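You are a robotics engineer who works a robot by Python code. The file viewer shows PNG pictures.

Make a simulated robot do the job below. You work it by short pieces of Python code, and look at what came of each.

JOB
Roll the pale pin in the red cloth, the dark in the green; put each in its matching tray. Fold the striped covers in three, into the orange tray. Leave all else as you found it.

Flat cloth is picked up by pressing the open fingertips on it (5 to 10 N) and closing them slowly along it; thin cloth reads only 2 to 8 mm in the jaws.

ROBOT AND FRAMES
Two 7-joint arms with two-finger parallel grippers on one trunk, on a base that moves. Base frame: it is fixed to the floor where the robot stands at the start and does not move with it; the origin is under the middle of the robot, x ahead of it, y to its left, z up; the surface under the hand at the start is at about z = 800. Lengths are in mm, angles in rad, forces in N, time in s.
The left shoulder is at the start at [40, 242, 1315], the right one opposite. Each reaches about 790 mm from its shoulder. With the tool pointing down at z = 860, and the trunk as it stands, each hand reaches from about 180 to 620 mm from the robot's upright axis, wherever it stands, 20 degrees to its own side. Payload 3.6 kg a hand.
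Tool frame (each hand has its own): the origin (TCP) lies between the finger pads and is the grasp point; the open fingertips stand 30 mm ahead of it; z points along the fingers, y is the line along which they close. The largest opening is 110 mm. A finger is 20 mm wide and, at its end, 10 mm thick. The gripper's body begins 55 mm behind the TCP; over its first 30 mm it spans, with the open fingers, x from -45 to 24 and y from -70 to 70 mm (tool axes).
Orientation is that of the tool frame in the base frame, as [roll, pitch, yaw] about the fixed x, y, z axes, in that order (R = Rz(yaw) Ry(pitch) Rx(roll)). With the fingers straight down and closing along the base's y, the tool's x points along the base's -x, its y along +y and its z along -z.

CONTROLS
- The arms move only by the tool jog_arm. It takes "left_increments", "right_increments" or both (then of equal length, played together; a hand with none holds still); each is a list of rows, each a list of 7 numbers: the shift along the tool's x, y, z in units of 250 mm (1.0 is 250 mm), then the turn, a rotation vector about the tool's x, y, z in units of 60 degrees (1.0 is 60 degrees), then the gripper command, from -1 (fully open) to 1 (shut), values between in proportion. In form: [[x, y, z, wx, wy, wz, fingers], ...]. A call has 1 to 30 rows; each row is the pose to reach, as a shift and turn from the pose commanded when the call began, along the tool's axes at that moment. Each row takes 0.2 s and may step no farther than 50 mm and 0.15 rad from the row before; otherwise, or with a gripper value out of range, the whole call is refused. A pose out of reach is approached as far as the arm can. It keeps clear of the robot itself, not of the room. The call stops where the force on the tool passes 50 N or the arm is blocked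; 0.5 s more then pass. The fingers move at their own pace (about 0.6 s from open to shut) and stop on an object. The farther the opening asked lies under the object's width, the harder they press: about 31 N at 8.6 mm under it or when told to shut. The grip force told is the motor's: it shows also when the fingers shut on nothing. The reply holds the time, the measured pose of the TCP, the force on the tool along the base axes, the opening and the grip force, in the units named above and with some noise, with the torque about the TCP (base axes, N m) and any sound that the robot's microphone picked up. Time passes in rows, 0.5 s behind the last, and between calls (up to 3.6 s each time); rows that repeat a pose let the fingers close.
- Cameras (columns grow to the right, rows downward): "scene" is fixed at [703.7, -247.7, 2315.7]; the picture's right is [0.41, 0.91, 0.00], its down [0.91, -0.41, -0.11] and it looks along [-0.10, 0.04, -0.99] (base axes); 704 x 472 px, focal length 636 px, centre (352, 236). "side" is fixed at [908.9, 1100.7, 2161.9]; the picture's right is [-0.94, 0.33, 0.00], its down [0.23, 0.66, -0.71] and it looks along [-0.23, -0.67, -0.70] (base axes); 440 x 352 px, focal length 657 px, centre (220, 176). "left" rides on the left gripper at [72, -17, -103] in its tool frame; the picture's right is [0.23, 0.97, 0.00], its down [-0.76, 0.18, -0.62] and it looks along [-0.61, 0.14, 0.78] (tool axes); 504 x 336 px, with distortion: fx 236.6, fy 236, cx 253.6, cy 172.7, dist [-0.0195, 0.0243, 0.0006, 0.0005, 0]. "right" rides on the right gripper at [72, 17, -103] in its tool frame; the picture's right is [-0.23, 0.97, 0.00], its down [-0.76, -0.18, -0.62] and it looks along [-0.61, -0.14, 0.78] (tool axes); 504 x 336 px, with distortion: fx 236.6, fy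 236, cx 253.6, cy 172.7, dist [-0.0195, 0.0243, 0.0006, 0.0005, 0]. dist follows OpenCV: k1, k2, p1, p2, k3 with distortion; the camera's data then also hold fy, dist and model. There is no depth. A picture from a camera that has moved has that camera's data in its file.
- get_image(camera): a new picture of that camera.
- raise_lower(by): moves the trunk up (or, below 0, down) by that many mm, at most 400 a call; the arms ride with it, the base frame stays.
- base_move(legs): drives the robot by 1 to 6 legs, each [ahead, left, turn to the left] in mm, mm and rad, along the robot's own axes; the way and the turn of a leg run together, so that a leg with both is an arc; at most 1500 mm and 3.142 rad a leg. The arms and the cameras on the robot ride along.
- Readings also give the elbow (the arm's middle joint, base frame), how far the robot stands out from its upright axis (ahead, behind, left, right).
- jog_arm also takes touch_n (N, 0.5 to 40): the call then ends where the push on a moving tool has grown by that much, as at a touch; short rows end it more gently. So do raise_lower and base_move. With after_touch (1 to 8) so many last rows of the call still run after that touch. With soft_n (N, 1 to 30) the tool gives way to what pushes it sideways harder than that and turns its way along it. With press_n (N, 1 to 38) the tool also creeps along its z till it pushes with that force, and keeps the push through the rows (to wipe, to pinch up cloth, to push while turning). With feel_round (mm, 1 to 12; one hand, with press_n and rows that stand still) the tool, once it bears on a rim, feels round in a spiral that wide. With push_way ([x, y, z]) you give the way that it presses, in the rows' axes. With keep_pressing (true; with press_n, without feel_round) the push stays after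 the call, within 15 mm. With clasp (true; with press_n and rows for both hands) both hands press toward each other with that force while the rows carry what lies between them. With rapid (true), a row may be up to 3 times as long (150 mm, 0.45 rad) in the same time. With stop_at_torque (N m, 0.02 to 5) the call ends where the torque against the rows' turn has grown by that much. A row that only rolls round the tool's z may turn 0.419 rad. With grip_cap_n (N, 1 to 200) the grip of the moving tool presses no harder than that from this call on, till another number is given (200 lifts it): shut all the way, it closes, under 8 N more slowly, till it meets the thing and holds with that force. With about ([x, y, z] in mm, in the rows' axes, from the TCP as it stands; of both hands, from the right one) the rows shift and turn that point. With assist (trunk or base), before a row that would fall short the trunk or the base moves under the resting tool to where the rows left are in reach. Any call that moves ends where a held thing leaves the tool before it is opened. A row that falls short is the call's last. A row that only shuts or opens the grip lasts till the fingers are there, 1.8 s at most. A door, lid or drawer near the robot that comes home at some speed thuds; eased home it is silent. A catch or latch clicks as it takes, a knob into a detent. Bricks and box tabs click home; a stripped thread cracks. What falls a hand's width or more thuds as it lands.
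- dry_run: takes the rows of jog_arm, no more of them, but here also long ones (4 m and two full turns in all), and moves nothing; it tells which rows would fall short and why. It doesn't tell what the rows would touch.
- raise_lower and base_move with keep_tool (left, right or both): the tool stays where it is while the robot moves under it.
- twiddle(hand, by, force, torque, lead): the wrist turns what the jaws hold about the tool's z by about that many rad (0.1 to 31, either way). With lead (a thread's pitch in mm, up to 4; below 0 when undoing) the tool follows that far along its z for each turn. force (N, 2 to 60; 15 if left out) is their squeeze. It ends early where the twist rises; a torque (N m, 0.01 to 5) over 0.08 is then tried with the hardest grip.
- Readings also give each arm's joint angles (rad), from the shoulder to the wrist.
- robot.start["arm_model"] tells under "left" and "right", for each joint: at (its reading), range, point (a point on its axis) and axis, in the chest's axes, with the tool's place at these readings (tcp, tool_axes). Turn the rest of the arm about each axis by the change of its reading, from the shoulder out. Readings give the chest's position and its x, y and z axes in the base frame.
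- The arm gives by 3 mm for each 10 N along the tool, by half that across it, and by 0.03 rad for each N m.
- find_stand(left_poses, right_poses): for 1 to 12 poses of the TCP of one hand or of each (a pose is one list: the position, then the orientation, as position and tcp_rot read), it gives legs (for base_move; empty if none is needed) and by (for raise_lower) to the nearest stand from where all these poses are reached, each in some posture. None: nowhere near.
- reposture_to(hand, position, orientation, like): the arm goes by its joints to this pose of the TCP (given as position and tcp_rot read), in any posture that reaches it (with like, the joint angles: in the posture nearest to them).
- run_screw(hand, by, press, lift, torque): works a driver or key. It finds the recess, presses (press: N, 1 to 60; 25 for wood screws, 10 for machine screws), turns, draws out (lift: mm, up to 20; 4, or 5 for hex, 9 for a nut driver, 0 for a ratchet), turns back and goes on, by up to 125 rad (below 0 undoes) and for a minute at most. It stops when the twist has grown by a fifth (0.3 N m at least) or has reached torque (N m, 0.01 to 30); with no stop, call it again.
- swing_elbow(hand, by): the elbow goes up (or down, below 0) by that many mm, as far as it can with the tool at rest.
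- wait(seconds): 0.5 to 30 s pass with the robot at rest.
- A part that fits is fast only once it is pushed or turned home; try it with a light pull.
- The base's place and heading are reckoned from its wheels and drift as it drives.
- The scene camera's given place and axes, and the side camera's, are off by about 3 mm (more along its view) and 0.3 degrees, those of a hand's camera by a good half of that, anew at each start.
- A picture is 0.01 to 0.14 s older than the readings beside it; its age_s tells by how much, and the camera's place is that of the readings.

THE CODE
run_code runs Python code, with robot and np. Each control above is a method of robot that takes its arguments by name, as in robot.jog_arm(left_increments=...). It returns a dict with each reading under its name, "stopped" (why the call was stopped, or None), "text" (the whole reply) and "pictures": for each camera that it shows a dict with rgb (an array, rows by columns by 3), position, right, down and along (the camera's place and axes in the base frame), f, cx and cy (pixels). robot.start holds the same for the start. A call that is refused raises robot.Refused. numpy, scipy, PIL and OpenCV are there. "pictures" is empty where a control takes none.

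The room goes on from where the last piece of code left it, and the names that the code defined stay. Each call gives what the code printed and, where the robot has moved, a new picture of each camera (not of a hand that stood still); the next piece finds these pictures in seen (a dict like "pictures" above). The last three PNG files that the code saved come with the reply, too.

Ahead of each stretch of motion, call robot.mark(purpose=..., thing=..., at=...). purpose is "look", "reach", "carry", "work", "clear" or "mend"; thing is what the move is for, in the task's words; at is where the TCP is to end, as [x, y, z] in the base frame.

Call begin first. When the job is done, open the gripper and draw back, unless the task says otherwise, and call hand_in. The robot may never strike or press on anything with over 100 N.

Request:
begin()

```text
The code runs in /workdir/runs/start0.
time: 0.0
left_position: [348.1, 6.7, 1062.8]
left_tcp_rot: [3.136, 0.002, -3.136]
left_ft_force: [0.0, 0.0, 0.0]
left_torque: [0.0, 0.0, 0.0]
left_finger_gap: 109.9
left_grip_force: 0.0
left_joint angles: [1.311, 0.257, -1.452, 1.92, 2.021, -2.121, 2.358]
left_elbow: [335.0, 292.9, 1221.9]
right_position: [312.6, -354.4, 1033.4]
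right_tcp_rot: [-3.14, -0.007, -3.135]
right_ft_force: [0.0, 0.0, 0.0]
right_torque: [0.0, 0.0, 0.0]
right_finger_gap: 109.9
right_grip_force: 0.1
right_joint angles: [0.093, 0.827, 0.005, 2.262, 2.836, 2.85, 2.403]
right_elbow: [76.9, -472.0, 1106.0]
trunk travel left (down, up): [-430.0, 333.0]
robot x, y, heading: [-0.3, 1.2, -0.0]
stands out: [420.0, 280.0, 350.0, 550.0]
chest position: [20.7, -0.3, 1316.2]
chest axes: [[0.9984, 0.0, -0.0569], [0.0, 1.0, 0.0002], [0.0569, -0.0001, 0.9984]]
at 0 s; pictures: scene, right, left, side
```

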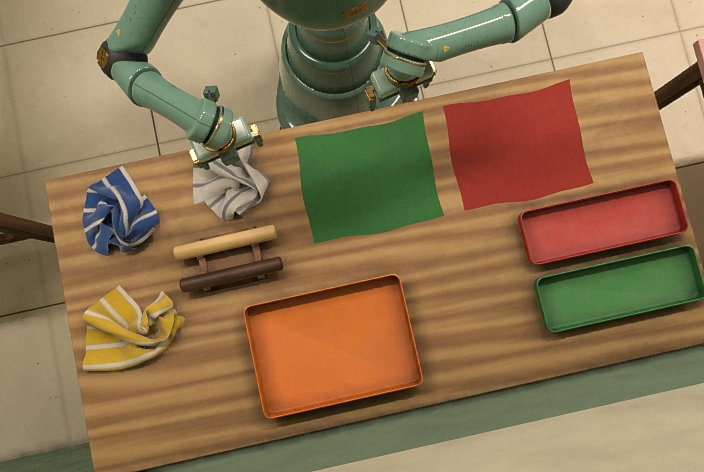

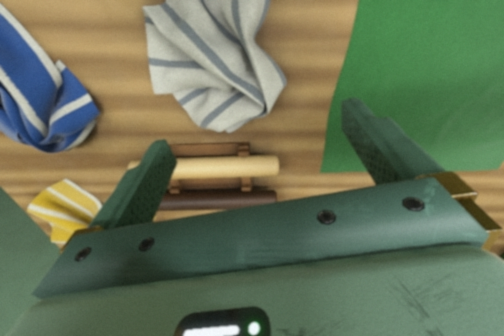

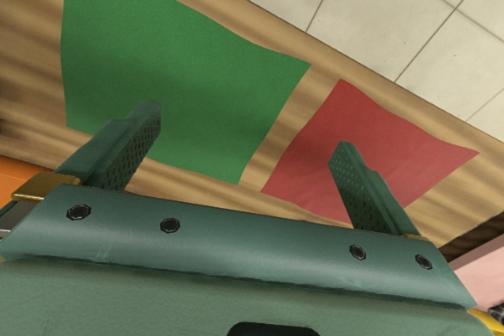

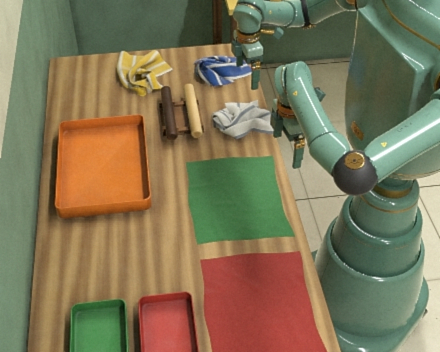

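```python
import numpy as np, cv2, json
from PIL import Image
print(robot.start.keys())
for k,v in robot.start.items():
    if k not in('pictures','text'): print(k, v)
P=robot.start['pictures']
for c,p in P.items():
    print(c,{k:v for k,v in p.items() if k!='rgb'})
def save(img,name,s=1):
    im=Image.fromarray(img)
    if s!=1: im=im.resize((int(im.width*s),int(im.height*s)),Image.BICUBIC)
    im.save(name)
save(P['scene']['rgb'],'scene.png',2.5)
save(P['side']['rgb'],'side.png',3)
```

```text
dict_keys(['stopped', 'text', 'time', 'left_position', 'left_tcp_rot', 'left_ft_force', 'left_torque', 'left_finger_gap', 'left_grip_force', 'left_joint angles', 'left_elbow', 'right_position', 'right_tcp_rot', 'right_ft_force', 'right_torque', 'right_finger_gap', 'right_grip_force', 'right_joint angles', 'right_elbow', 'trunk travel left (down, up)', 'robot x, y, heading', 'stands out', 'chest position', 'chest axes', 'pictures', 'arm_model'])
stopped None
time 0.0
left_position [348.1, 6.7, 1062.8]
left_tcp_rot [3.136, 0.002, -3.136]
left_ft_force [0.0, 0.0, 0.0]
left_torque [0.0, 0.0, 0.0]
left_finger_gap 109.9
left_grip_force 0.0
left_joint angles [1.311, 0.257, -1.452, 1.92, 2.021, -2.121, 2.358]
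left_elbow [335.0, 292.9, 1221.9]
right_position [312.6, -354.4, 1033.4]
right_tcp_rot [-3.14, -0.007, -3.135]
right_ft_force [0.0, 0.0, 0.0]
right_torque [0.0, 0.0, 0.0]
right_finger_gap 109.9
right_grip_force 0.1
right_joint angles [0.093, 0.827, 0.005, 2.262, 2.836, 2.85, 2.403]
right_elbow [76.9, -472.0, 1106.0]
trunk travel left (down, up) [-430.0, 333.0]
robot x, y, heading [-0.3, 1.2, -0.0]
stands out [420.0, 280.0, 350.0, 550.0]
chest position [20.7, -0.3, 1316.2]
chest axes [[0.9984, 0.0, -0.0569], [0.0, 1.0, 0.0002], [0.0569, -0.0001, 0.9984]]
arm_model {'left': {'at': [1.31039, 0.25726, -1.45159, 1.91969, 2.02074, -2.1197, 2.35881], 'range': [[-1.15192, 2.96706], [-0.40143, 2.56563], [-2.56563, 2.56563], [0.03491, 2.51327], [-2.86234, 2.86234], [-2.86234, 2.86234], [-3.00197, 3.00197]], 'point': [[19.5, 173.9, 0.2], [19.5, 241.9, 0.2], [107.0, 265.7, -23.1], [319.1, 293.3, -75.9], [341.8, 199.5, -70.1], [329.8, 5.7, -44.2], [333.0, 6.1, -99.1]], 'axis': [[0.0, -1.0, 0.0001], [0.2571, 0.0001, 0.9664], [-0.9346, -0.2544, 0.2487], [-0.226, -0.1151, -0.9673], [0.0614, 0.9893, -0.1321], [-0.6422, 0.6078, 0.4671], [-0.0581, -0.0057, 0.9983]], 'slides': [False, False, False, False, False, False, False], 'tcp': [340.8, 6.8, -233.9], 'tool_axes': [[-0.9983, -0.0053, -0.0581], [-0.0057, 1.0, 0.0054], [0.0581, 0.0057, -0.9983]]}, 'right': {'at': [0.09285, 0.82746, 0.00506, 2.26177, 2.83546, 2.84995, 2.40402], 'range': [[-1.15192, 2.96706], [-0.40143, 2.56563], [-2.56563, 2.56563], [0.03491, 2.51327], [-2.86234, 2.86234], [-2.86234, 2.86234], [-3.00197, 3.00197]], 'point': [[19.5, -173.5, 0.3], [19.5, -241.5, 0.3], [25.4, -310.4, -62.8], [68.2, -471.3, -207.1], [155.1, -445.0, -174.0], [297.4, -353.6, -75.3], [300.2, -353.7, -130.2]], 'axis': [[0.0, -1.0, 0.0001], [-0.9957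, 0.0, -0.0932], [0.063, -0.7363, -0.6737], [-0.0736, -0.6766, 0.7327], [0.7268, 0.4666, 0.5039], [0.6025, 0.6434, -0.4722], [0.0504, -0.0028, -0.9987]], 'slides': [False, False, False, False, False, False, False], 'tcp': [307.0, -354.1, -265.1], 'tool_axes': [[-0.9987, -0.0069, -0.0504], [-0.0067, 1.0, -0.0032], [0.0504, -0.0028, -0.9987]]}}
scene {'position': array([ 703.7, -247.7, 2315.7]), 'right': array([0.4098, 0.9122, 0.    ]), 'down': array([ 0.9069, -0.4074, -0.1073]), 'along': array([-0.0979,  0.044 , -0.9942]), 'f': 636.4, 'cx': 352.0, 'cy': 236.0, 'age_s': 0.091}
right {'position': array([ 240.6, -337.4, 1137.2]), 'right': array([ 0.2204,  0.9754, -0.0041]), 'down': array([ 0.7681, -0.171 ,  0.6172]), 'along': array([ 0.6013, -0.1392, -0.7869]), 'f': 236.6, 'cx': 253.6, 'cy': 172.7, 'fy': 236.0, 'dist': array([-0.0195,  0.0243,  0.0006,  0.0005,  0.    ]), 'model': 'radial', 'age_s': 0.043}
left {'position': array([ 275.8,  -12. , 1166. ]), 'right': array([-0.2325,  0.9726,  0.0061]), 'down': array([0.7609, 0.178 , 0.6239]), 'along': array([ 0.6057,  0.1496, -0.7815]), 'f': 236.6, 'cx': 253.6, 'cy': 172.7, 'fy': 236.0, 'dist': array([-0.0195,  0.0243,  0.0006,  0.0005,  0.    ]), 'model': 'radial', 'age_s': 0.045}
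side {'position': array([ 908.9, 1100.7, 2161.9]), 'right': array([-0.9442,  0.3293,  0.    ]), 'down': array([ 0.2318,  0.6647, -0.7103]), 'along': array([-0.2339, -0.6707, -0.7039]), 'f': 656.8, 'cx': 220.0, 'cy': 176.0, 'age_s': 0.072}
at 0 s; pictures: scene.png, side.png
```

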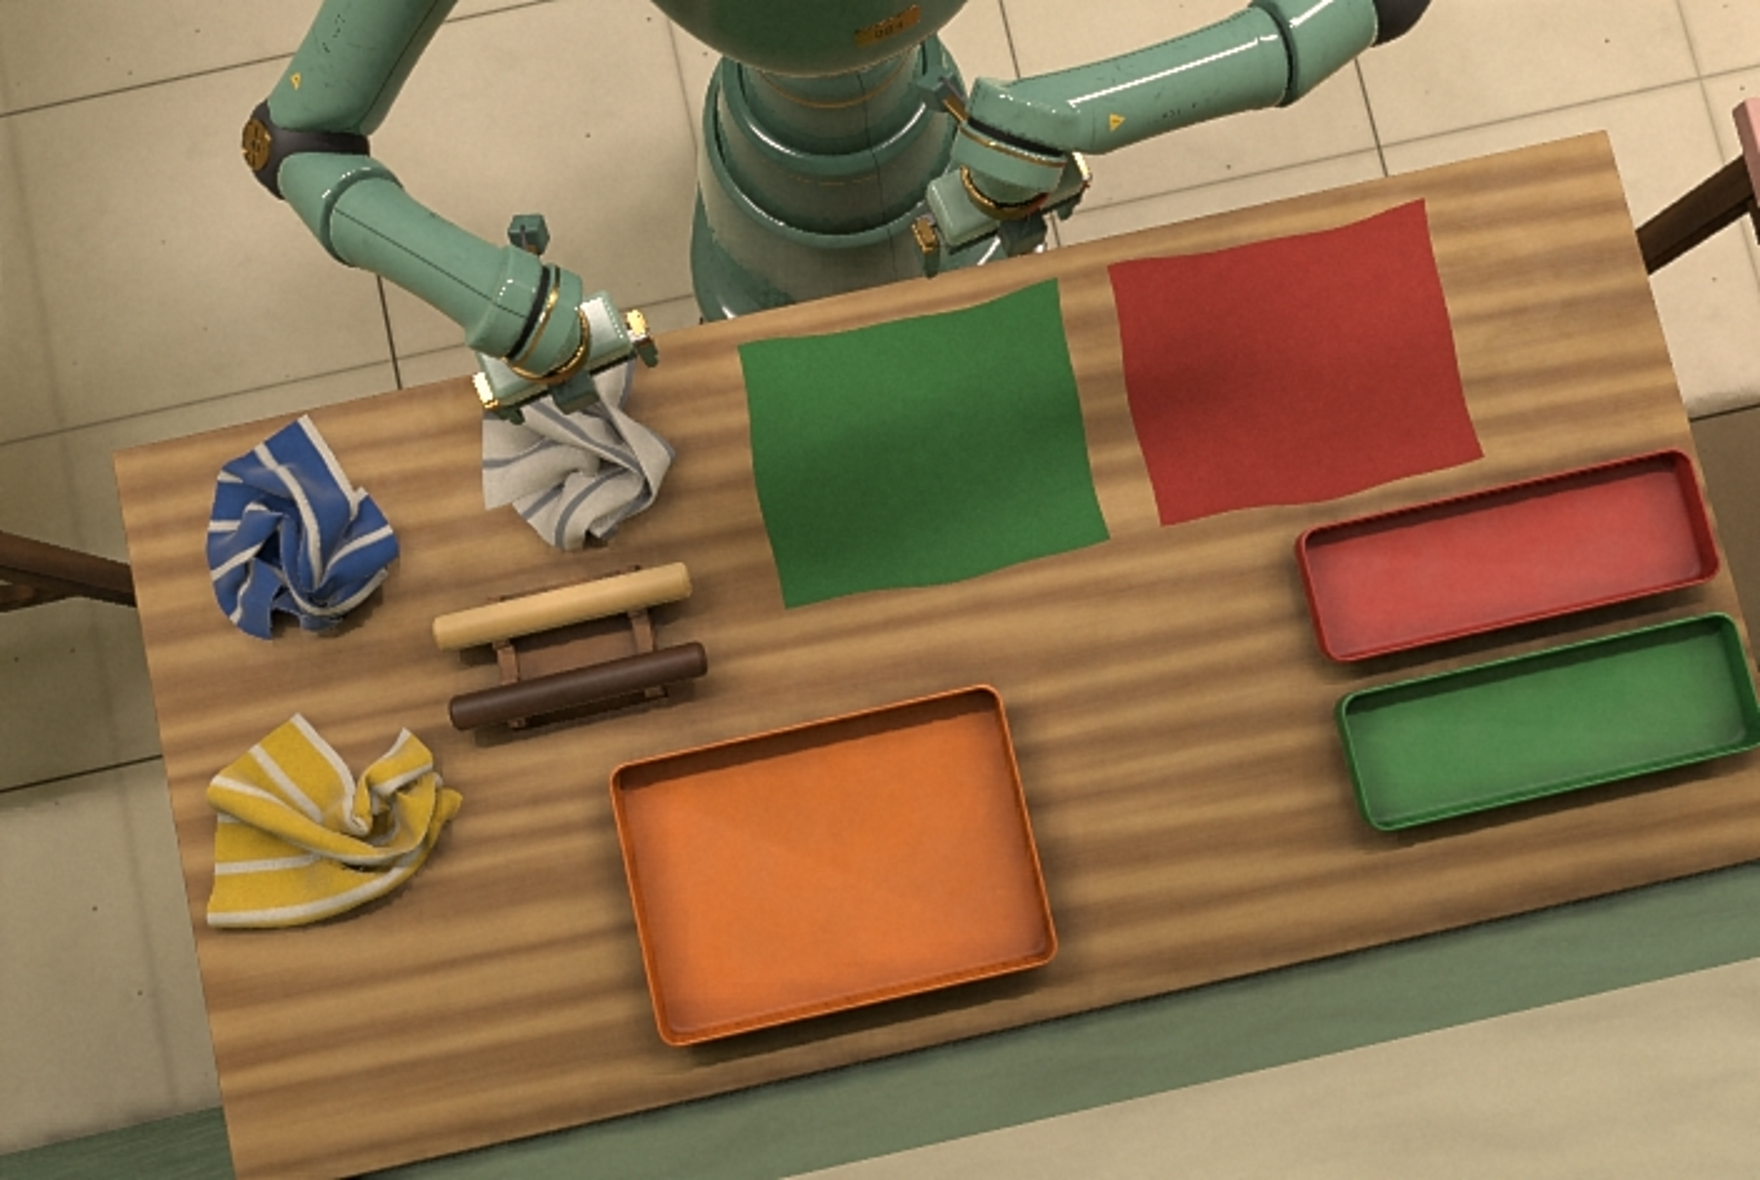

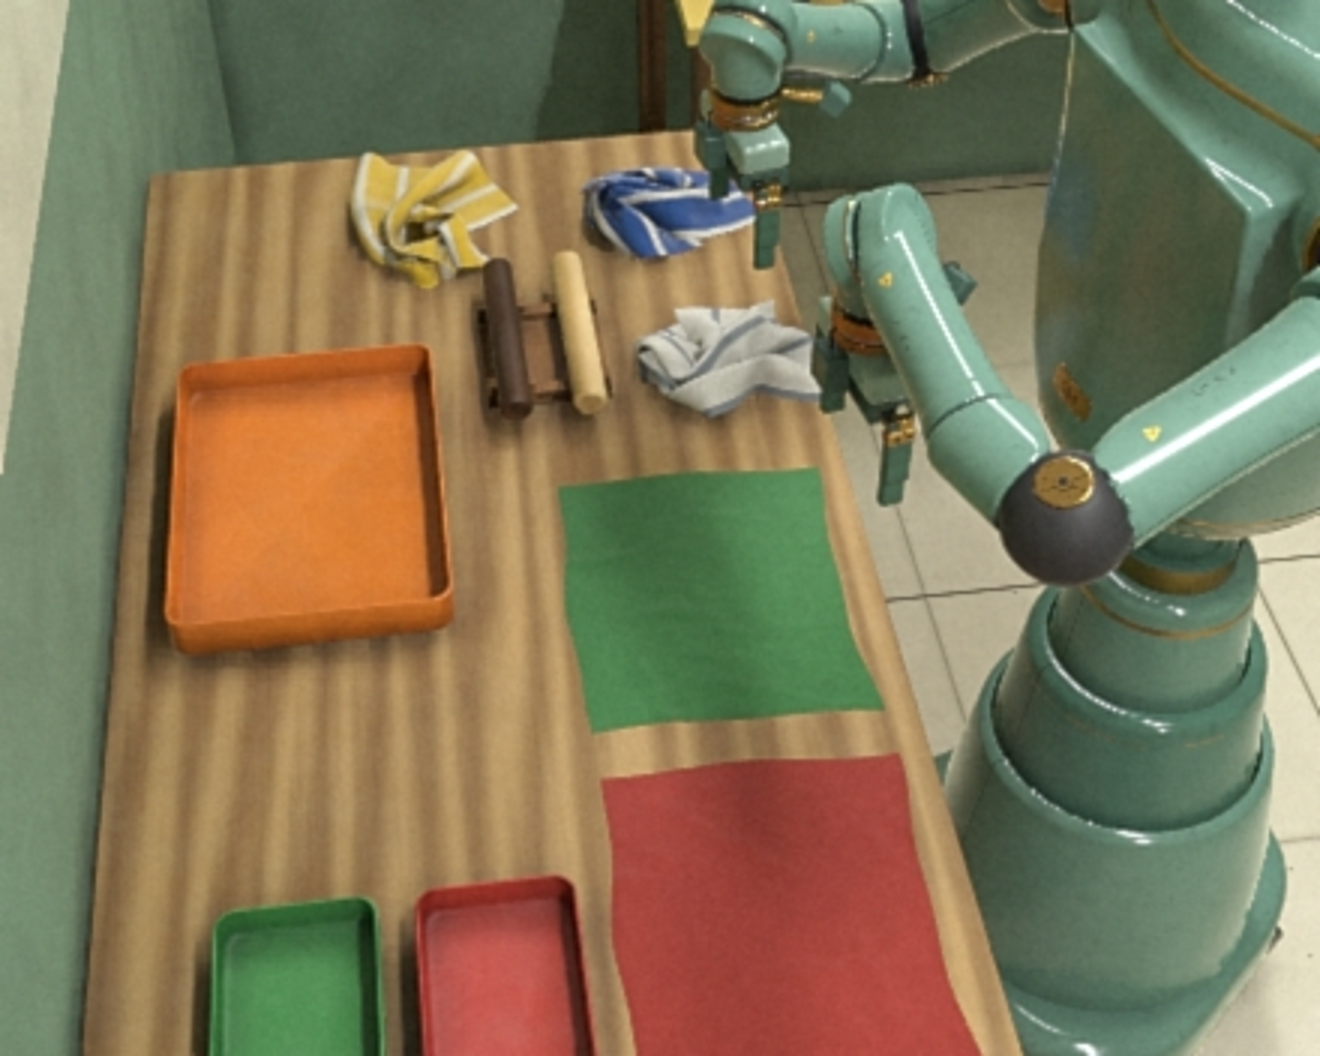

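```python
from scipy.spatial.transform import Rotation as Rot
def ray(p,u,v):
    fy=p.get('fy',p['f'])
    if 'dist' in p:
        K=np.array([[p['f'],0,p['cx']],[0,fy,p['cy']],[0,0,1.]])
        x,y=cv2.undistortPoints(np.array([[[u,v]]],float),K,np.array(p['dist']))[0,0]
    else: x,y=(u-p['cx'])/p['f'],(v-p['cy'])/fy
    return np.array(p['along'])+x*np.array(p['right'])+y*np.array(p['down'])
def onz(p,u,v,z=800):
    d=ray(p,u,v);o=np.array(p['position']);return o+d*(z-o[2])/d[2]
def proj(p,X):
    X=np.asarray(X,float);d=X-np.array(p['position'])
    z=d@np.array(p['along']);x=d@np.array(p['right'])/z;y=d@np.array(p['down'])/z
    if 'dist' in p:
        k1,k2,p1,p2,k3=p['dist'];r2=x*x+y*y;s=1+k1*r2+k2*r2*r2+k3*r2**3
        x,y=x*s+2*p1*x*y+p2*(r2+2*x*x),y*s+p1*(r2+2*y*y)+2*p2*x*y
    u=p['cx']+p['f']*x;v=p['cy']+p.get('fy',p['f'])*y
    u=np.where(z>0,u,-1e4)
    return np.stack([u,v],-1)
def tri(obs):
    A=np.zeros((3,3));b=np.zeros(3)
    for p,u,v in obs:
        d=ray(p,u,v);d/=np.linalg.norm(d);M=np.eye(3)-np.outer(d,d);A+=M;b+=M@np.array(p['position'])
    X=np.linalg.solve(A,b)
    return X,[np.round(proj(p,X)-[u,v],1) for p,u,v in obs]
def ortho(p,xr,yr,z=800,s=1.0,grid=50,name=None,pts=None):
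    # up = +x, left = +y
    H=int((xr[1]-xr[0])*s);W=int((yr[1]-yr[0])*s)
    xs=xr[1]-(np.arange(H)+.5)/s;ys=yr[1]-(np.arange(W)+.5)/s
    X,Y=np.meshgrid(xs,ys,indexing='ij')
    uv=proj(p,np.stack([X,Y,np.full_like(X,z)],-1)).astype(np.float32)
    im=cv2.remap(p['rgb'],uv[...,0]-.5,uv[...,1]-.5,cv2.INTER_CUBIC)
    im=np.ascontiguousarray(im)
    if grid:
        ov=im.copy()
        for x in range(int(np.ceil(xr[0]/grid))*grid,int(xr[1])+1,grid):
            r=int((xr[1]-x)*s);cv2.line(ov,(0,r),(W,r),(255,255,255),1)
        for y in range(int(np.ceil(yr[0]/grid))*grid,int(yr[1])+1,grid):
            c=int((yr[1]-y)*s);cv2.line(ov,(c,0),(c,H),(255,255,255),1)
        im=cv2.addWeighted(ov,.25,im,.75,0)
        for x in range(int(np.ceil(xr[0]/grid))*grid,int(xr[1])+1,grid):
            cv2.putText(im,str(x),(2,int((xr[1]-x)*s)-2),0,.42,(0,255,255),1)
        for y in range(int(np.ceil(yr[0]/grid))*grid,int(yr[1])+1,grid):
            cv2.putText(im,str(y),(int((yr[1]-y)*s)+2,12),0,.38,(0,255,255),1)
    if pts is not None:
        for q in pts: cv2.circle(im,(int((yr[1]-q[1])*s),int((xr[1]-q[0])*s)),4,(255,0,255),1)
    if name: Image.fromarray(im).save(name)
    return im
S0=P['scene'];D0=P['side']
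ortho(S0,(50,1150),(-1100,800),s=0.95,grid=100,name='top.png')
# triangulate several
for n,a,b in [('g nr',(739,346),(819,468)),('g nl',(1057,279),(884,710)),('g fl',(1110,538),(593,732)),('g fr',(786,608),(559,487)),('r nr',(1109,265),(902,754)),('r fr',(1163,526),(601,779)),('tab',(114,452),(750,128)),('pale l',(688,580),(592,404)),('dark l',(704,660),(516,408)),('pale r',(437,634),(566,256)),('dark r',(453,714),(497,264)),('or nl',(997,690),(448,592)),('or nr',(615,770),(427,348)),('or fl',(1052,957),(170,618)),('or fr',(669,1040),(183,369)),('red nr',(1301,537),(571,881)),('red fr',(1331,656),(419,894)),('grn nr',(1340,702),(375,902)),('grn fr',(1376,825),(216,916))]:
    print(n,*[np.round(x,1) for x in tri([(S0,a[0]/2.5,a[1]/2.5),(D0,b[0]/3,b[1]/3)])])
```

```text
g nr [ 284.5 -208.3  817.6] [[-0.  -0.2]
 [-0.2  0. ]]
g nl [349.3  99.6 814.8] [[-0.  -0.1]
 [-0.1  0. ]]
g fl [600.6  38.8 815.2] [[ 0.1  0.1]
 [ 0.1 -0.1]]
g fr [ 536.1 -269.7  815.5] [[ 0.1  0.4]
 [ 0.3 -0.1]]
r nr [356.5 151.4 816.1] [[-0.1 -0.6]
 [-0.5  0.1]]
r fr [610.3  90.  814.5] [[ 0.  -0.1]
 [-0.1 -0. ]]
tab [ 134.1 -793.9  820.3] [[-0.3 -0.8]
 [-0.5  0.1]]
pale l [ 478.2 -341.6  848.5] [[ 0.1  0.2]
 [ 0.2 -0.1]]
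dark l [ 553.  -357.5  851.6] [[ 0.1  0.3]
 [ 0.3 -0.1]]
pale r [ 432.7 -570.8  860.6] [[ 0.2  0.7]
 [ 0.5 -0.2]]
dark r [ 506.2 -586.4  856.9] [[ 0.2  0.9]
 [ 0.6 -0.2]]
or nl [ 686.9 -123.4  862.1] [[-0.1 -0.5]
 [-0.4  0. ]]
or nr [ 613.9 -471.2  857.8] [[ 0.3  1. ]
 [ 0.7 -0.1]]
or fl [ 927.8 -178.3  857.5] [[ 0.2  0.6]
 [ 0.6 -0.1]]
or fr [ 856.3 -522.2  855.9] [[ 0.5  1.8]
 [ 1.4 -0.1]]
red nr [672.4 198.5 838.5] [[-0.2 -0.8]
 [-0.8  0.1]]
red fr [788.  173.5 842.4] [[ 0.3  0.8]
 [ 0.8 -0.1]]
grn nr [826.5 164.6 836.5] [[-0.2 -0.8]
 [-0.8  0.1]]
grn fr [944.7 142.7 844.7] [[ 0.4  1. ]
 [ 1.1 -0.1]]
at 0 s; pictures: top.png
```

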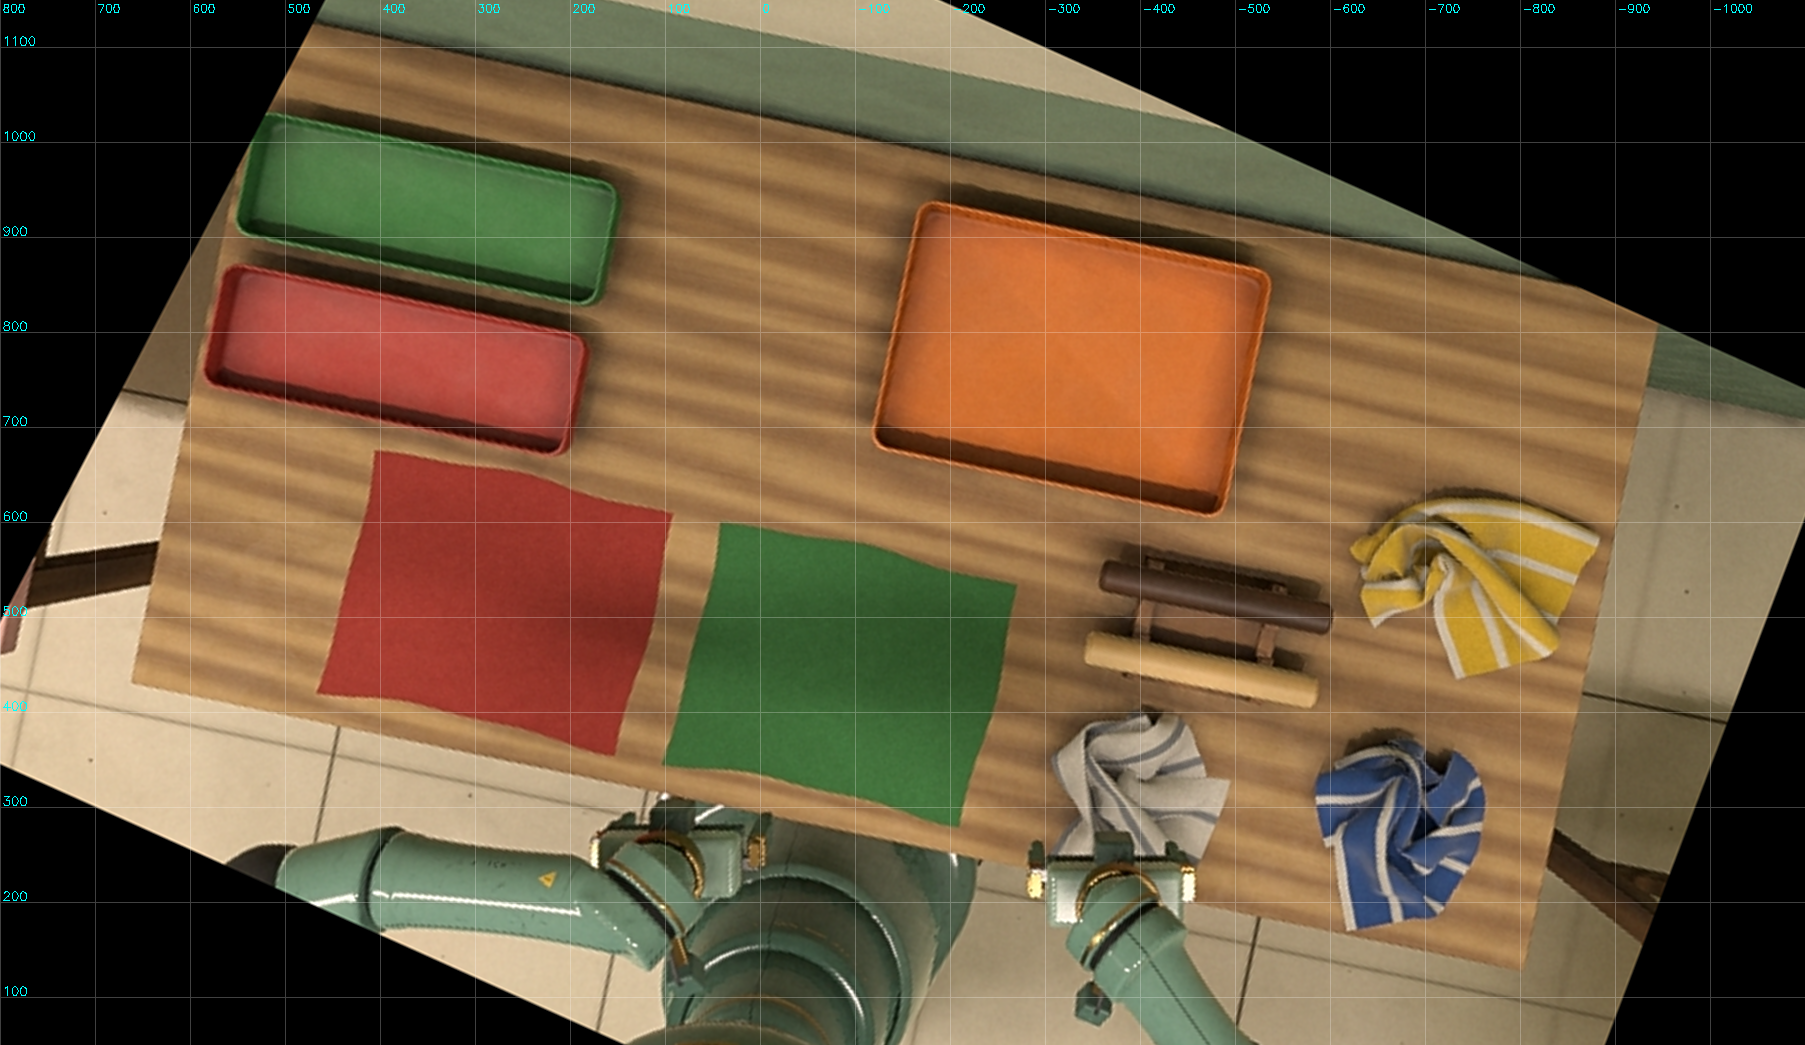

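```python
a1=onz(S0,114/2.5,452/2.5,814);a2=onz(S0,1606/2.5,130/2.5,814)
print(a1,a2)
dv=(a2-a1);TA=np.arctan2(dv[1],dv[0])-np.pi/2;print('table yaw',TA,np.degrees(TA))
RT=Rot.from_euler('z',TA).as_matrix()
def T2B(q): return np.asarray(q,float)@RT.T
def B2T(q): return np.asarray(q,float)@RT
print(B2T(a1),B2T(a2))
ZT=814
def ont(p,u,v,z=None): return B2T(onz(p,u,v,ZT if z is None else z))
def orthoT(p,xr,yr,z=None,s=1.0,grid=50,name=None,pts=None,alpha=.25):
    q=dict(p)
    for k in('position','right','down','along'): q[k]=B2T(p[k])
    return ortho(q,xr,yr,ZT if z is None else z,s,grid,name,pts)
orthoT(S0,(150,1050),(-850,850),s=1.05,grid=50,name='top.png')
orthoT(S0,(260,720),(-780,-170),z=825,s=2.6,grid=50,name='top2.png')
save(P['right']['rgb'],'r.png',3)
```

```text
[ 133.65653736 -796.37428037  814.        ] [433.80210897 653.53233708 814.        ]
table yaw -0.20412703482681915 -11.695617580096707
[ 292.31654163 -752.74637422  814.        ] [292.31654163 727.90097187 814.        ]
at 0 s; pictures: top.png, top2.png, r.png
```

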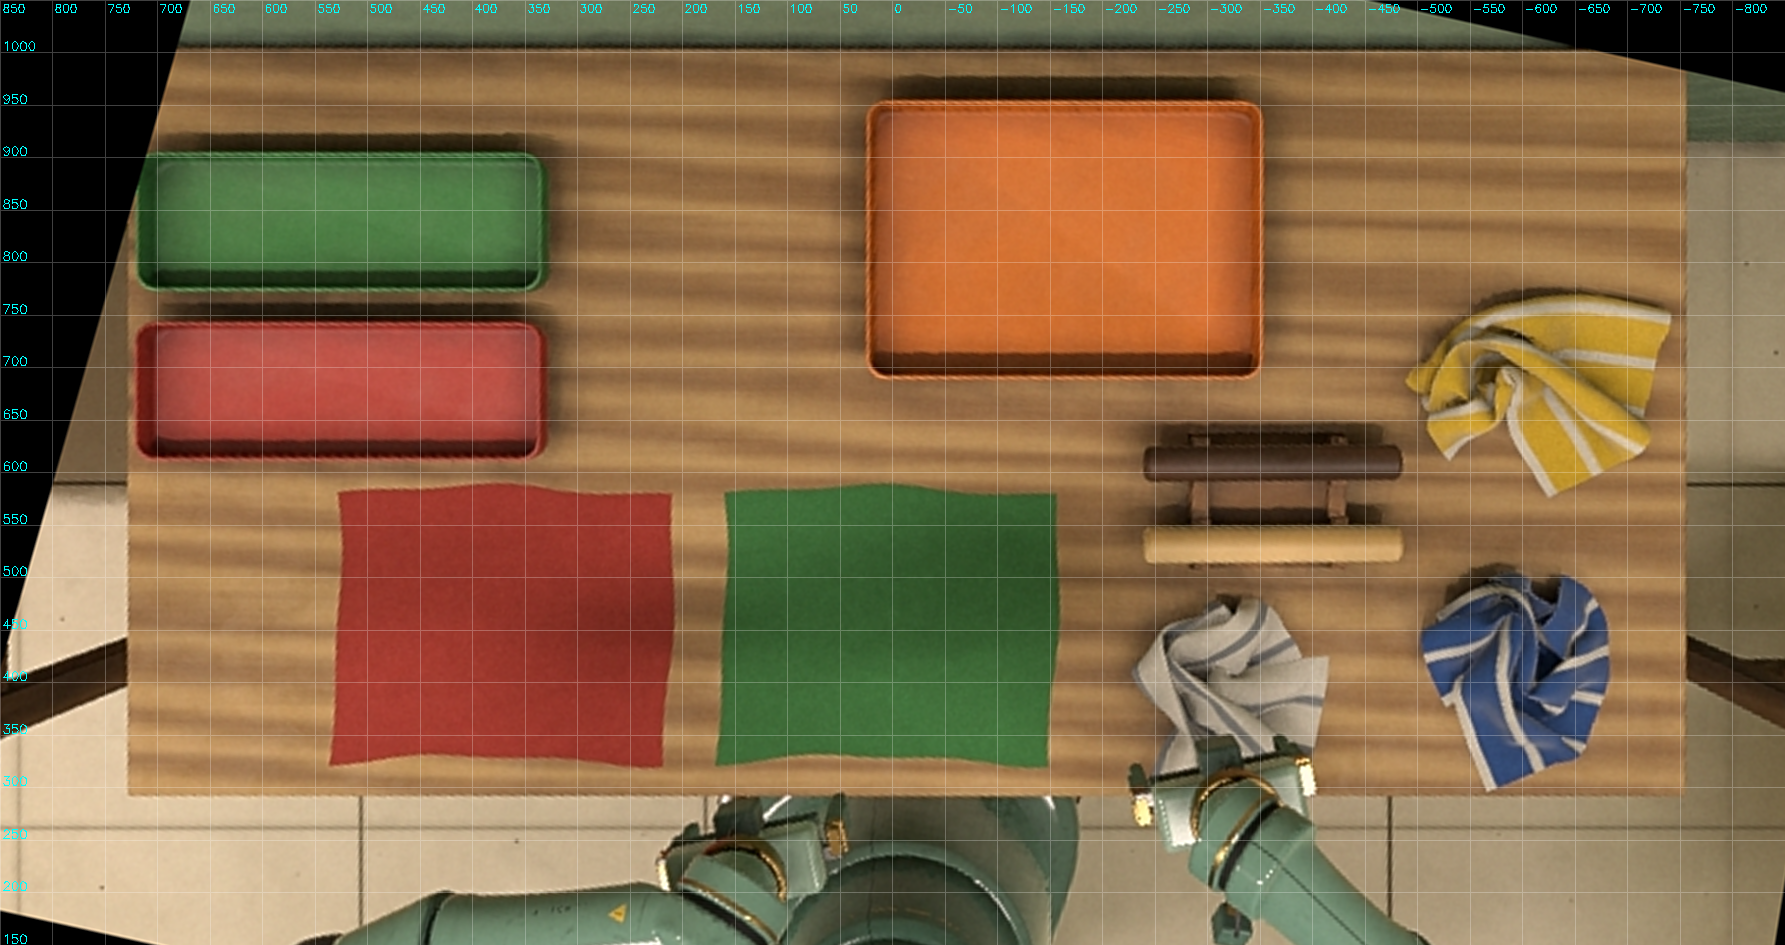

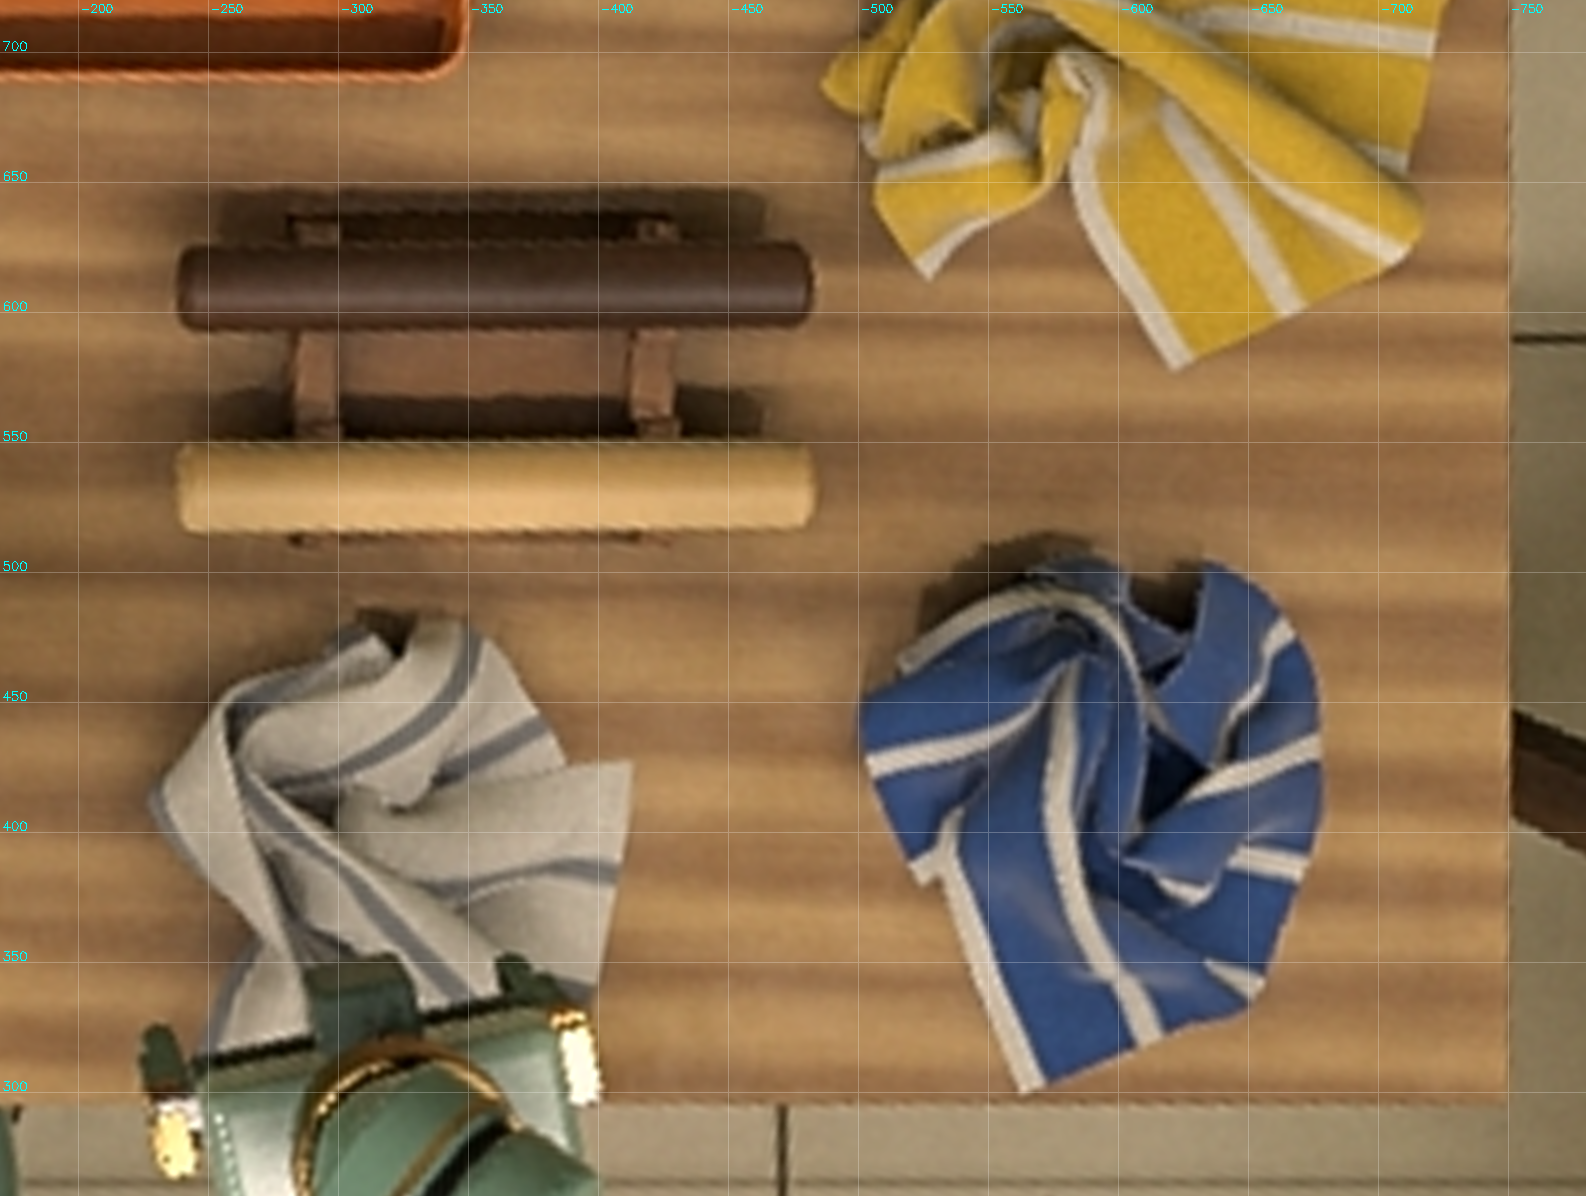

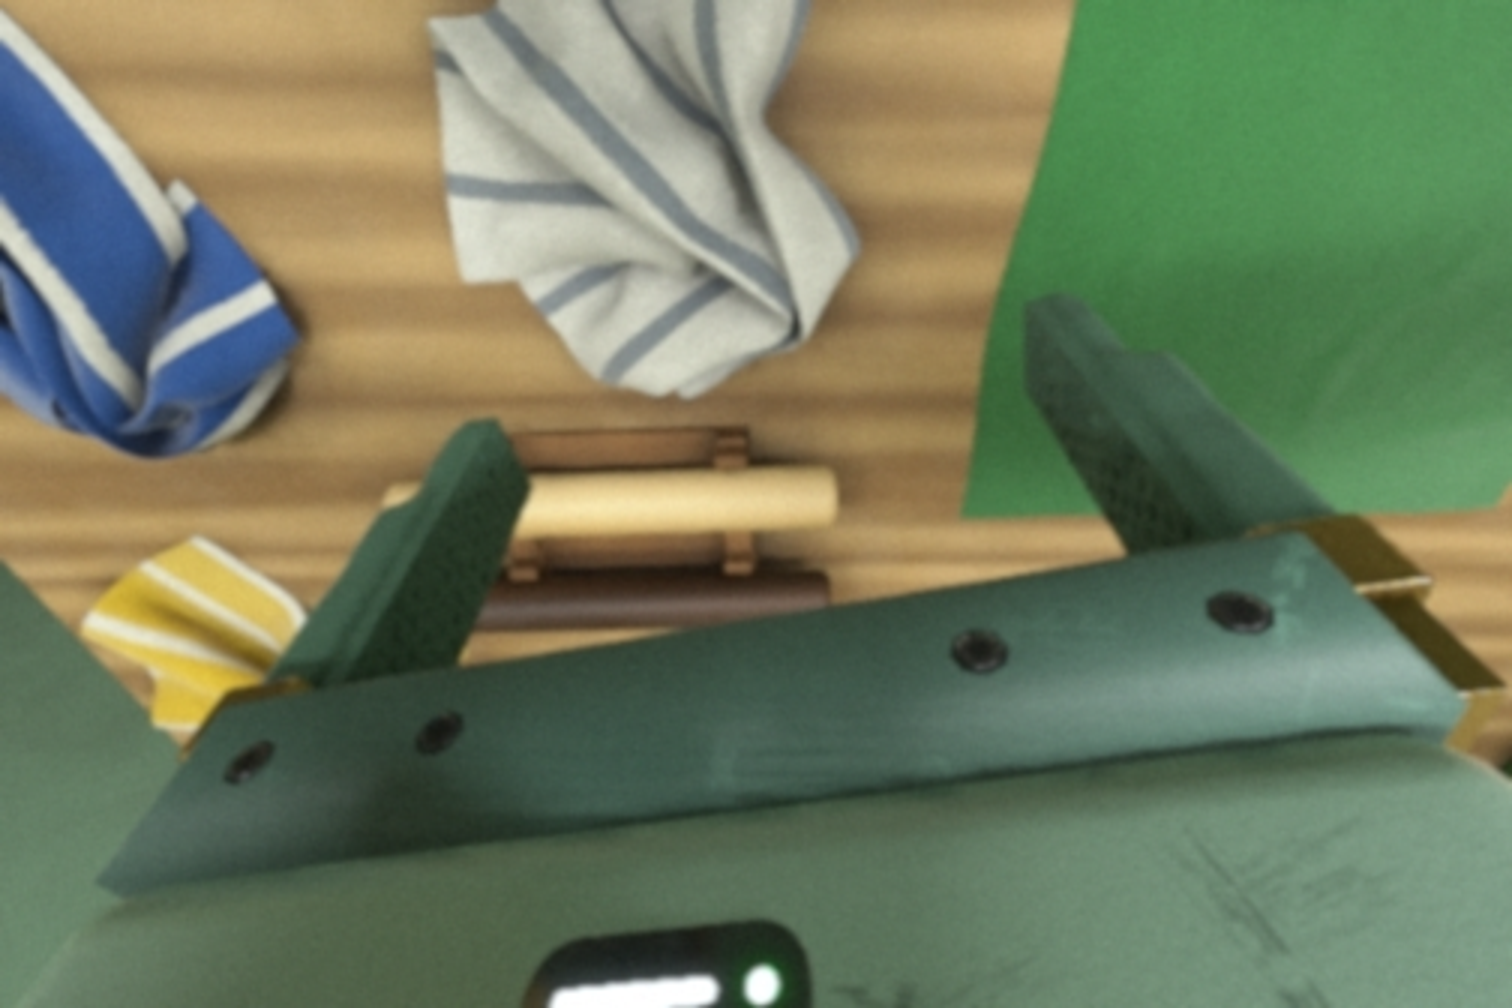

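```python
ST={'r':robot.start}
def Rz(a): return Rot.from_euler('z',a).as_matrix()
def Ry(a): return Rot.from_euler('y',a).as_matrix()
def Rx(a): return Rot.from_euler('x',a).as_matrix()
RD=np.diag([-1.,1,-1])
def ori(yaw=0,fwd=0,side=0):
    # table axes: yaw of the hand (deg), fwd: fingers lean to +u (deg), side: fingers lean to +v
    return Ry(-np.radians(fwd))@Rx(np.radians(side))@Rz(np.radians(yaw))@RD
OFF={'left':np.zeros(3),'right':np.zeros(3)}   # told = true(table) + OFF
def pose(h,r=None):
    r=r or ST['r']
    return B2T(r[h+'_position'])-OFF[h], RT.T@Rot.from_euler('xyz',r[h+'_tcp_rot']).as_matrix()
def told(h,p,R): return list(T2B(np.asarray(p,float)+OFF[h]))+list(Rot.from_matrix(RT@R).as_euler('xyz'))
def g2c(g): return float(np.clip(1-2*g/110,-1,1))
def mkrow(p0,R0,p,R,g):
    return list(R0.T@(np.asarray(p,float)-p0)/250)+list(Rot.from_matrix(R0.T@R).as_rotvec()/np.radians(60))+[g2c(g)]
def dry(h,poses):
    p0,R0=pose(h)
    r=robot.dry_run(**{h+'_increments':[mkrow(p0,R0,p,R,60) for p,R in poses]})
    return r['text']
for yaw in(90,-90):
    print(yaw,dry('right',[((534,-360,950),ori(yaw)),((534,-360,860),ori(yaw))]))
    print(yaw,dry('right',[((610,-360,950),ori(yaw)),((610,-360,860),ori(yaw))]))
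    print('L',yaw,dry('left',[((570,5,950),ori(yaw)),((570,5,845),ori(yaw))]))
for yaw in (90,-90):
    r=robot.find_stand(left_poses=[told('left',(838,520,850),ori(yaw))]);print(r['text'])
r=robot.find_stand(left_poses=[told('left',(900,-40,850),ori(0)),told('left',(740,-40,1100),ori(0))],right_poses=[told('right',(900,-290,850),ori(0)),told('right',(740,-290,1100),ori(0))]);print(r)
```

```text
90 every row is in reach
90 every row is in reach
L 90 left hand would fall short: row 1, 2 (row 1: joint 2 at its end (1 is at the shoulder); short by 51.0 mm and 0.262 rad; the last pose is in reach with the trunk moved by -300.0 mm; with assist the robot looks for a place from which the rows are in reach)
-90 right hand would fall short: row 1, 2 (row 1: joint 7 at its end (1 is at the shoulder); short by 11.0 mm and 0.105 rad; another posture of the arm reaches the last pose; with assist the robot looks for a place from which the rows are in reach)
-90 right hand would fall short: row 1, 2 (row 1: joint 7 at its end (1 is at the shoulder); short by 40.0 mm and 0.279 rad; another posture of the arm reaches the last pose; with assist the robot looks for a place from which the rows are in reach)
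L -90 left hand would fall short: row 1, 2 (row 1: joint 2 at its end (1 is at the shoulder); short by 51.0 mm and 0.349 rad; the last pose is in reach with the trunk moved by -300.0 mm; with assist the robot looks for a place from which the rows are in reach)
legs: [[225.0, 225.0, 0.0], [0.0, 0.0, -1.047]]
by: -200.0
legs: [[225.0, 225.0, 0.0], [0.0, 0.0, -1.047]]
by: -200.0
{'stopped': None, 'text': 'legs: None\nby: None', 'legs': None, 'by': None, 'pictures': {}}
at 0 s; pictures: scene, side
```

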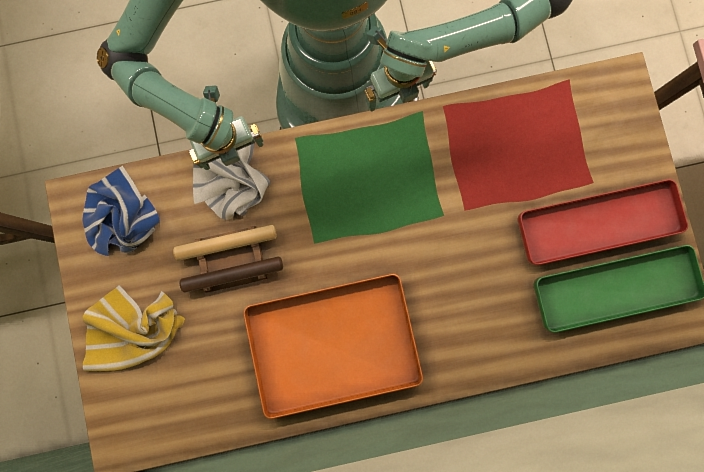

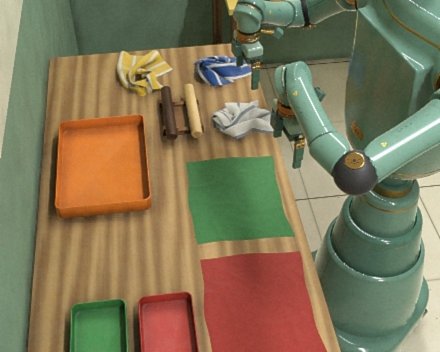

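```python
from scipy.optimize import least_squares
AM=robot.start['arm_model']
def fk(h,q):
    m=AM[h];R=np.eye(3);t=np.zeros(3);pts=[]
    for i in range(7):
        p=np.array(m['point'][i]);a=np.array(m['axis'][i]);a=a/np.linalg.norm(a)
        pts.append(R@p+t)
        th=q[i]-m['at'][i];K=np.array([[0,-a[2],a[1]],[a[2],0,-a[0]],[-a[1],a[0],0]])
        Ri=np.eye(3)+np.sin(th)*K+(1-np.cos(th))*K@K
        t=t+R@(p-Ri@p);R=R@Ri
    return R@np.array(m['tcp'])+t,R@np.array(m['tool_axes']).T,pts
def chest(r=None):
    r=r or ST['r'];return B2T(r['chest position']),RT.T@np.array(r['chest axes']).T
def ik(h,p,R,q0,ch=None,w=2.0):
    c,C=ch or chest();pc=C.T@(np.asarray(p,float)-c);Rc=C.T@R
    lo,hi=np.array(AM[h]['range']).T
    q0=np.clip(q0,lo+.011,hi-.011)
    def f(q):
        a,b,_=fk(h,q);return np.r_[a-pc,200*Rot.from_matrix(b@Rc.T).as_rotvec(),w*(q-q0)]
    s=least_squares(f,q0,bounds=(lo+.01,hi-.01),max_nfev=60)
    return s.x,np.linalg.norm(s.fun[:6])
for h in('left','right'):
    c,C=chest();a,b,pts=fk(h,robot.start[h+'_joint angles']);print(c+C@a,pose(h)[0],np.round(pts,0))
def mkch(u,v,z,bow,yaw=0): 
    return np.array([u,v,z],float),Rz(np.radians(yaw))@Ry(np.radians(bow))
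np.set_printoptions(precision=2,suppress=True,linewidth=160)
for z in(1316,1216):
  for yaw in (0,):
    for h,sg in(('left',1),('right',-1)):
        q=np.array(robot.start[h+'_joint angles'])
        for u in(335,430,570):
            q,e=ik(h,(u,100*sg,845),ori(yaw),q,mkch(20,0,z,3.3));print(z,h,u,q,round(e,1))
```

```text
[ 339.1481505    76.9682292  1063.39656308] [ 339.51468561   77.12508189 1062.8       ] [[ 20. 174.   0.]
 [ 19. 242.   0.]
 [107. 266. -23.]
 [319. 293. -76.]
 [342. 199. -70.]
 [330.   6. -44.]
 [333.   6. -99.]]
[ 377.40045996 -283.48913519 1033.99825174] [ 377.95117161 -283.67416499 1033.4       ] [[  20. -174.    0.]
 [  20. -242.    0.]
 [  25. -310.  -63.]
 [  68. -471. -207.]
 [ 155. -445. -174.]
 [ 297. -354.  -75.]
 [ 300. -354. -130.]]
1316 left 335 [ 0.9   0.49 -1.61  1.74  1.33 -1.59  1.82] 0.0
1316 left 430 [ 0.97  0.37 -1.52  1.37  1.44 -1.52  1.52] 0.0
1316 left 570 [ 1.12 -0.14 -1.38  0.2   1.56 -1.29  0.73] 10.5
1316 right 335 [ 0.12  0.05 -0.51  1.74  2.43  2.22  2.88] 0.0
1316 right 430 [ 0.38 -0.05 -0.41  1.37  2.52  2.09  2.85] 0.0
1316 right 570 [ 1.04 -0.23  0.02  0.2   2.6   1.38  2.99] 10.5
1216 left 335 [ 1.    0.55 -1.48  2.    1.6  -1.9   2.03] 0.0
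1216 left 430 [ 1.06  0.45 -1.38  1.64  1.65 -1.85  1.74] 0.0
1216 left 570 [ 1.2   0.11 -1.29  0.77  1.63 -1.7   1.16] 0.1
1216 right 335 [ 0.35  0.23 -0.71  2.    2.32  2.8   2.76] 0.0
1216 right 430 [ 0.52  0.08 -0.56  1.64  2.4   2.61  2.69] 0.0
1216 right 570 [ 0.93 -0.15 -0.29  0.77  2.59  2.03  2.78] 0.1
at 0 s; pictures: none, as the robot has not moved
```

```python
X,e=tri([(S0,888/2.5,25/2.5),(D0,1072/3,395/3)]);print('label',X,B2T(X),e)
# draw circles of trunk on side picture
im=cv2.resize(D0['rgb'],None,fx=3,fy=3,interpolation=cv2.INTER_CUBIC)
im2=cv2.resize(S0['rgb'],None,fx=2.5,fy=2.5,interpolation=cv2.INTER_CUBIC)
th=np.linspace(0,2*np.pi,100)
for z,r,col in[(0,280,(255,0,0)),(400,180,(255,255,0)),(600,150,(0,255,255)),(800,120,(255,0,255)),(1000,120,(0,0,255))]:
    Q=np.c_[r*np.cos(th),r*np.sin(th),np.full(100,z)]
    cv2.polylines(im,[(proj(D0,Q)*3).astype(np.int32)],True,col,1)
    cv2.polylines(im2,[(proj(S0,Q)*2.5).astype(np.int32)],True,col,1)
save(im,'a.png');save(im2[:500,400:1300],'b.png',1.5)
R0=P['right']
for n,a,b,c in [('pale l',(688,580),(592,404),(836,495)),('dark l',(704,660),(516,408),(828,595))]:
    X,e=tri([(S0,a[0]/2.5,a[1]/2.5),(R0,c[0]/3,c[1]/3)]);print(n,B2T(X),e)
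    X,e=tri([(S0,a[0]/2.5,a[1]/2.5),(D0,b[0]/3,b[1]/3)]);print(n,B2T(X),e)
for n,a,c in[('g fr',(786,608),(963,518))]:
    X,e=tri([(S0,a[0]/2.5,a[1]/2.5),(R0,c[0]/3,c[1]/3)]);print(n,B2T(X),e)
for u in (600,650,700,750,800,850,900):
    print(u,dry('right',[((u,-360,860),ori(90))]))
```

```text
label [ 152.54    7.34 1053.08] [ 147.89   38.11 1053.08] [array([0.1, 0.3]), array([ 0.2, -0.1])]
pale l [ 534.12 -242.94  822.86] [array([-1.2,  0.5]), array([ 1.8, -0.4])]
pale l [ 537.51 -237.56  848.51] [array([0.1, 0.2]), array([ 0.2, -0.1])]
dark l [ 611.27 -243.96  822.08] [array([-1.3,  0.5]), array([ 1.7, -0.3])]
dark l [ 614.03 -237.97  851.62] [array([0.1, 0.3]), array([ 0.3, -0.1])]
g fr [ 577.12 -159.34  789.6 ] [array([-1.1,  0.7]), array([ 1.6, -0.5])]
600 every row is in reach
650 right hand would fall short: row 1 (row 1: the arm is stretched; short by 32.0 mm and 0.122 rad; the last pose is in reach with the trunk moved by -150.0 mm; with assist the robot looks for a place from which the rows are in reach)
700 right hand would fall short: row 1 (row 1: the arm is stretched; short by 76.0 mm and 0.279 rad; the last pose is in reach with the trunk moved by -250.0 mm; with assist the robot looks for a place from which the rows are in reach)
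750 right hand would fall short: row 1 (row 1: the arm is stretched; short by 122.0 mm and 0.401 rad; the last pose is in reach with the trunk moved by -250.0 mm; with assist the robot looks for a place from which the rows are in reach)
800 right hand would fall short: row 1 (row 1: the arm is stretched; short by 168.0 mm and 0.489 rad; no clear posture reaches the last pose from here; it does with the base 100.0 mm ahead and 0.0 to the left and the trunk moved by -300.0; with assist the robot looks for a place from which the rows are in reach)
850 right hand would fall short: row 1 (row 1: the arm is stretched; short by 214.0 mm and 0.559 rad; no clear posture reaches the last pose from here; it does with the base 200.0 mm ahead and 0.0 to the left and the trunk moved by -300.0; with assist the robot looks for a place from which the rows are in reach)
900 right hand would fall short: row 1 (row 1: the arm is stretched; short by 261.0 mm and 0.628 rad; no clear posture reaches the last pose from here; it does with the base 200.0 mm ahead and 0.0 to the left and the trunk moved by -300.0; with assist the robot looks for a place from which the rows are in reach)
at 0 s; pictures: scene, side, a.png, b.png
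```

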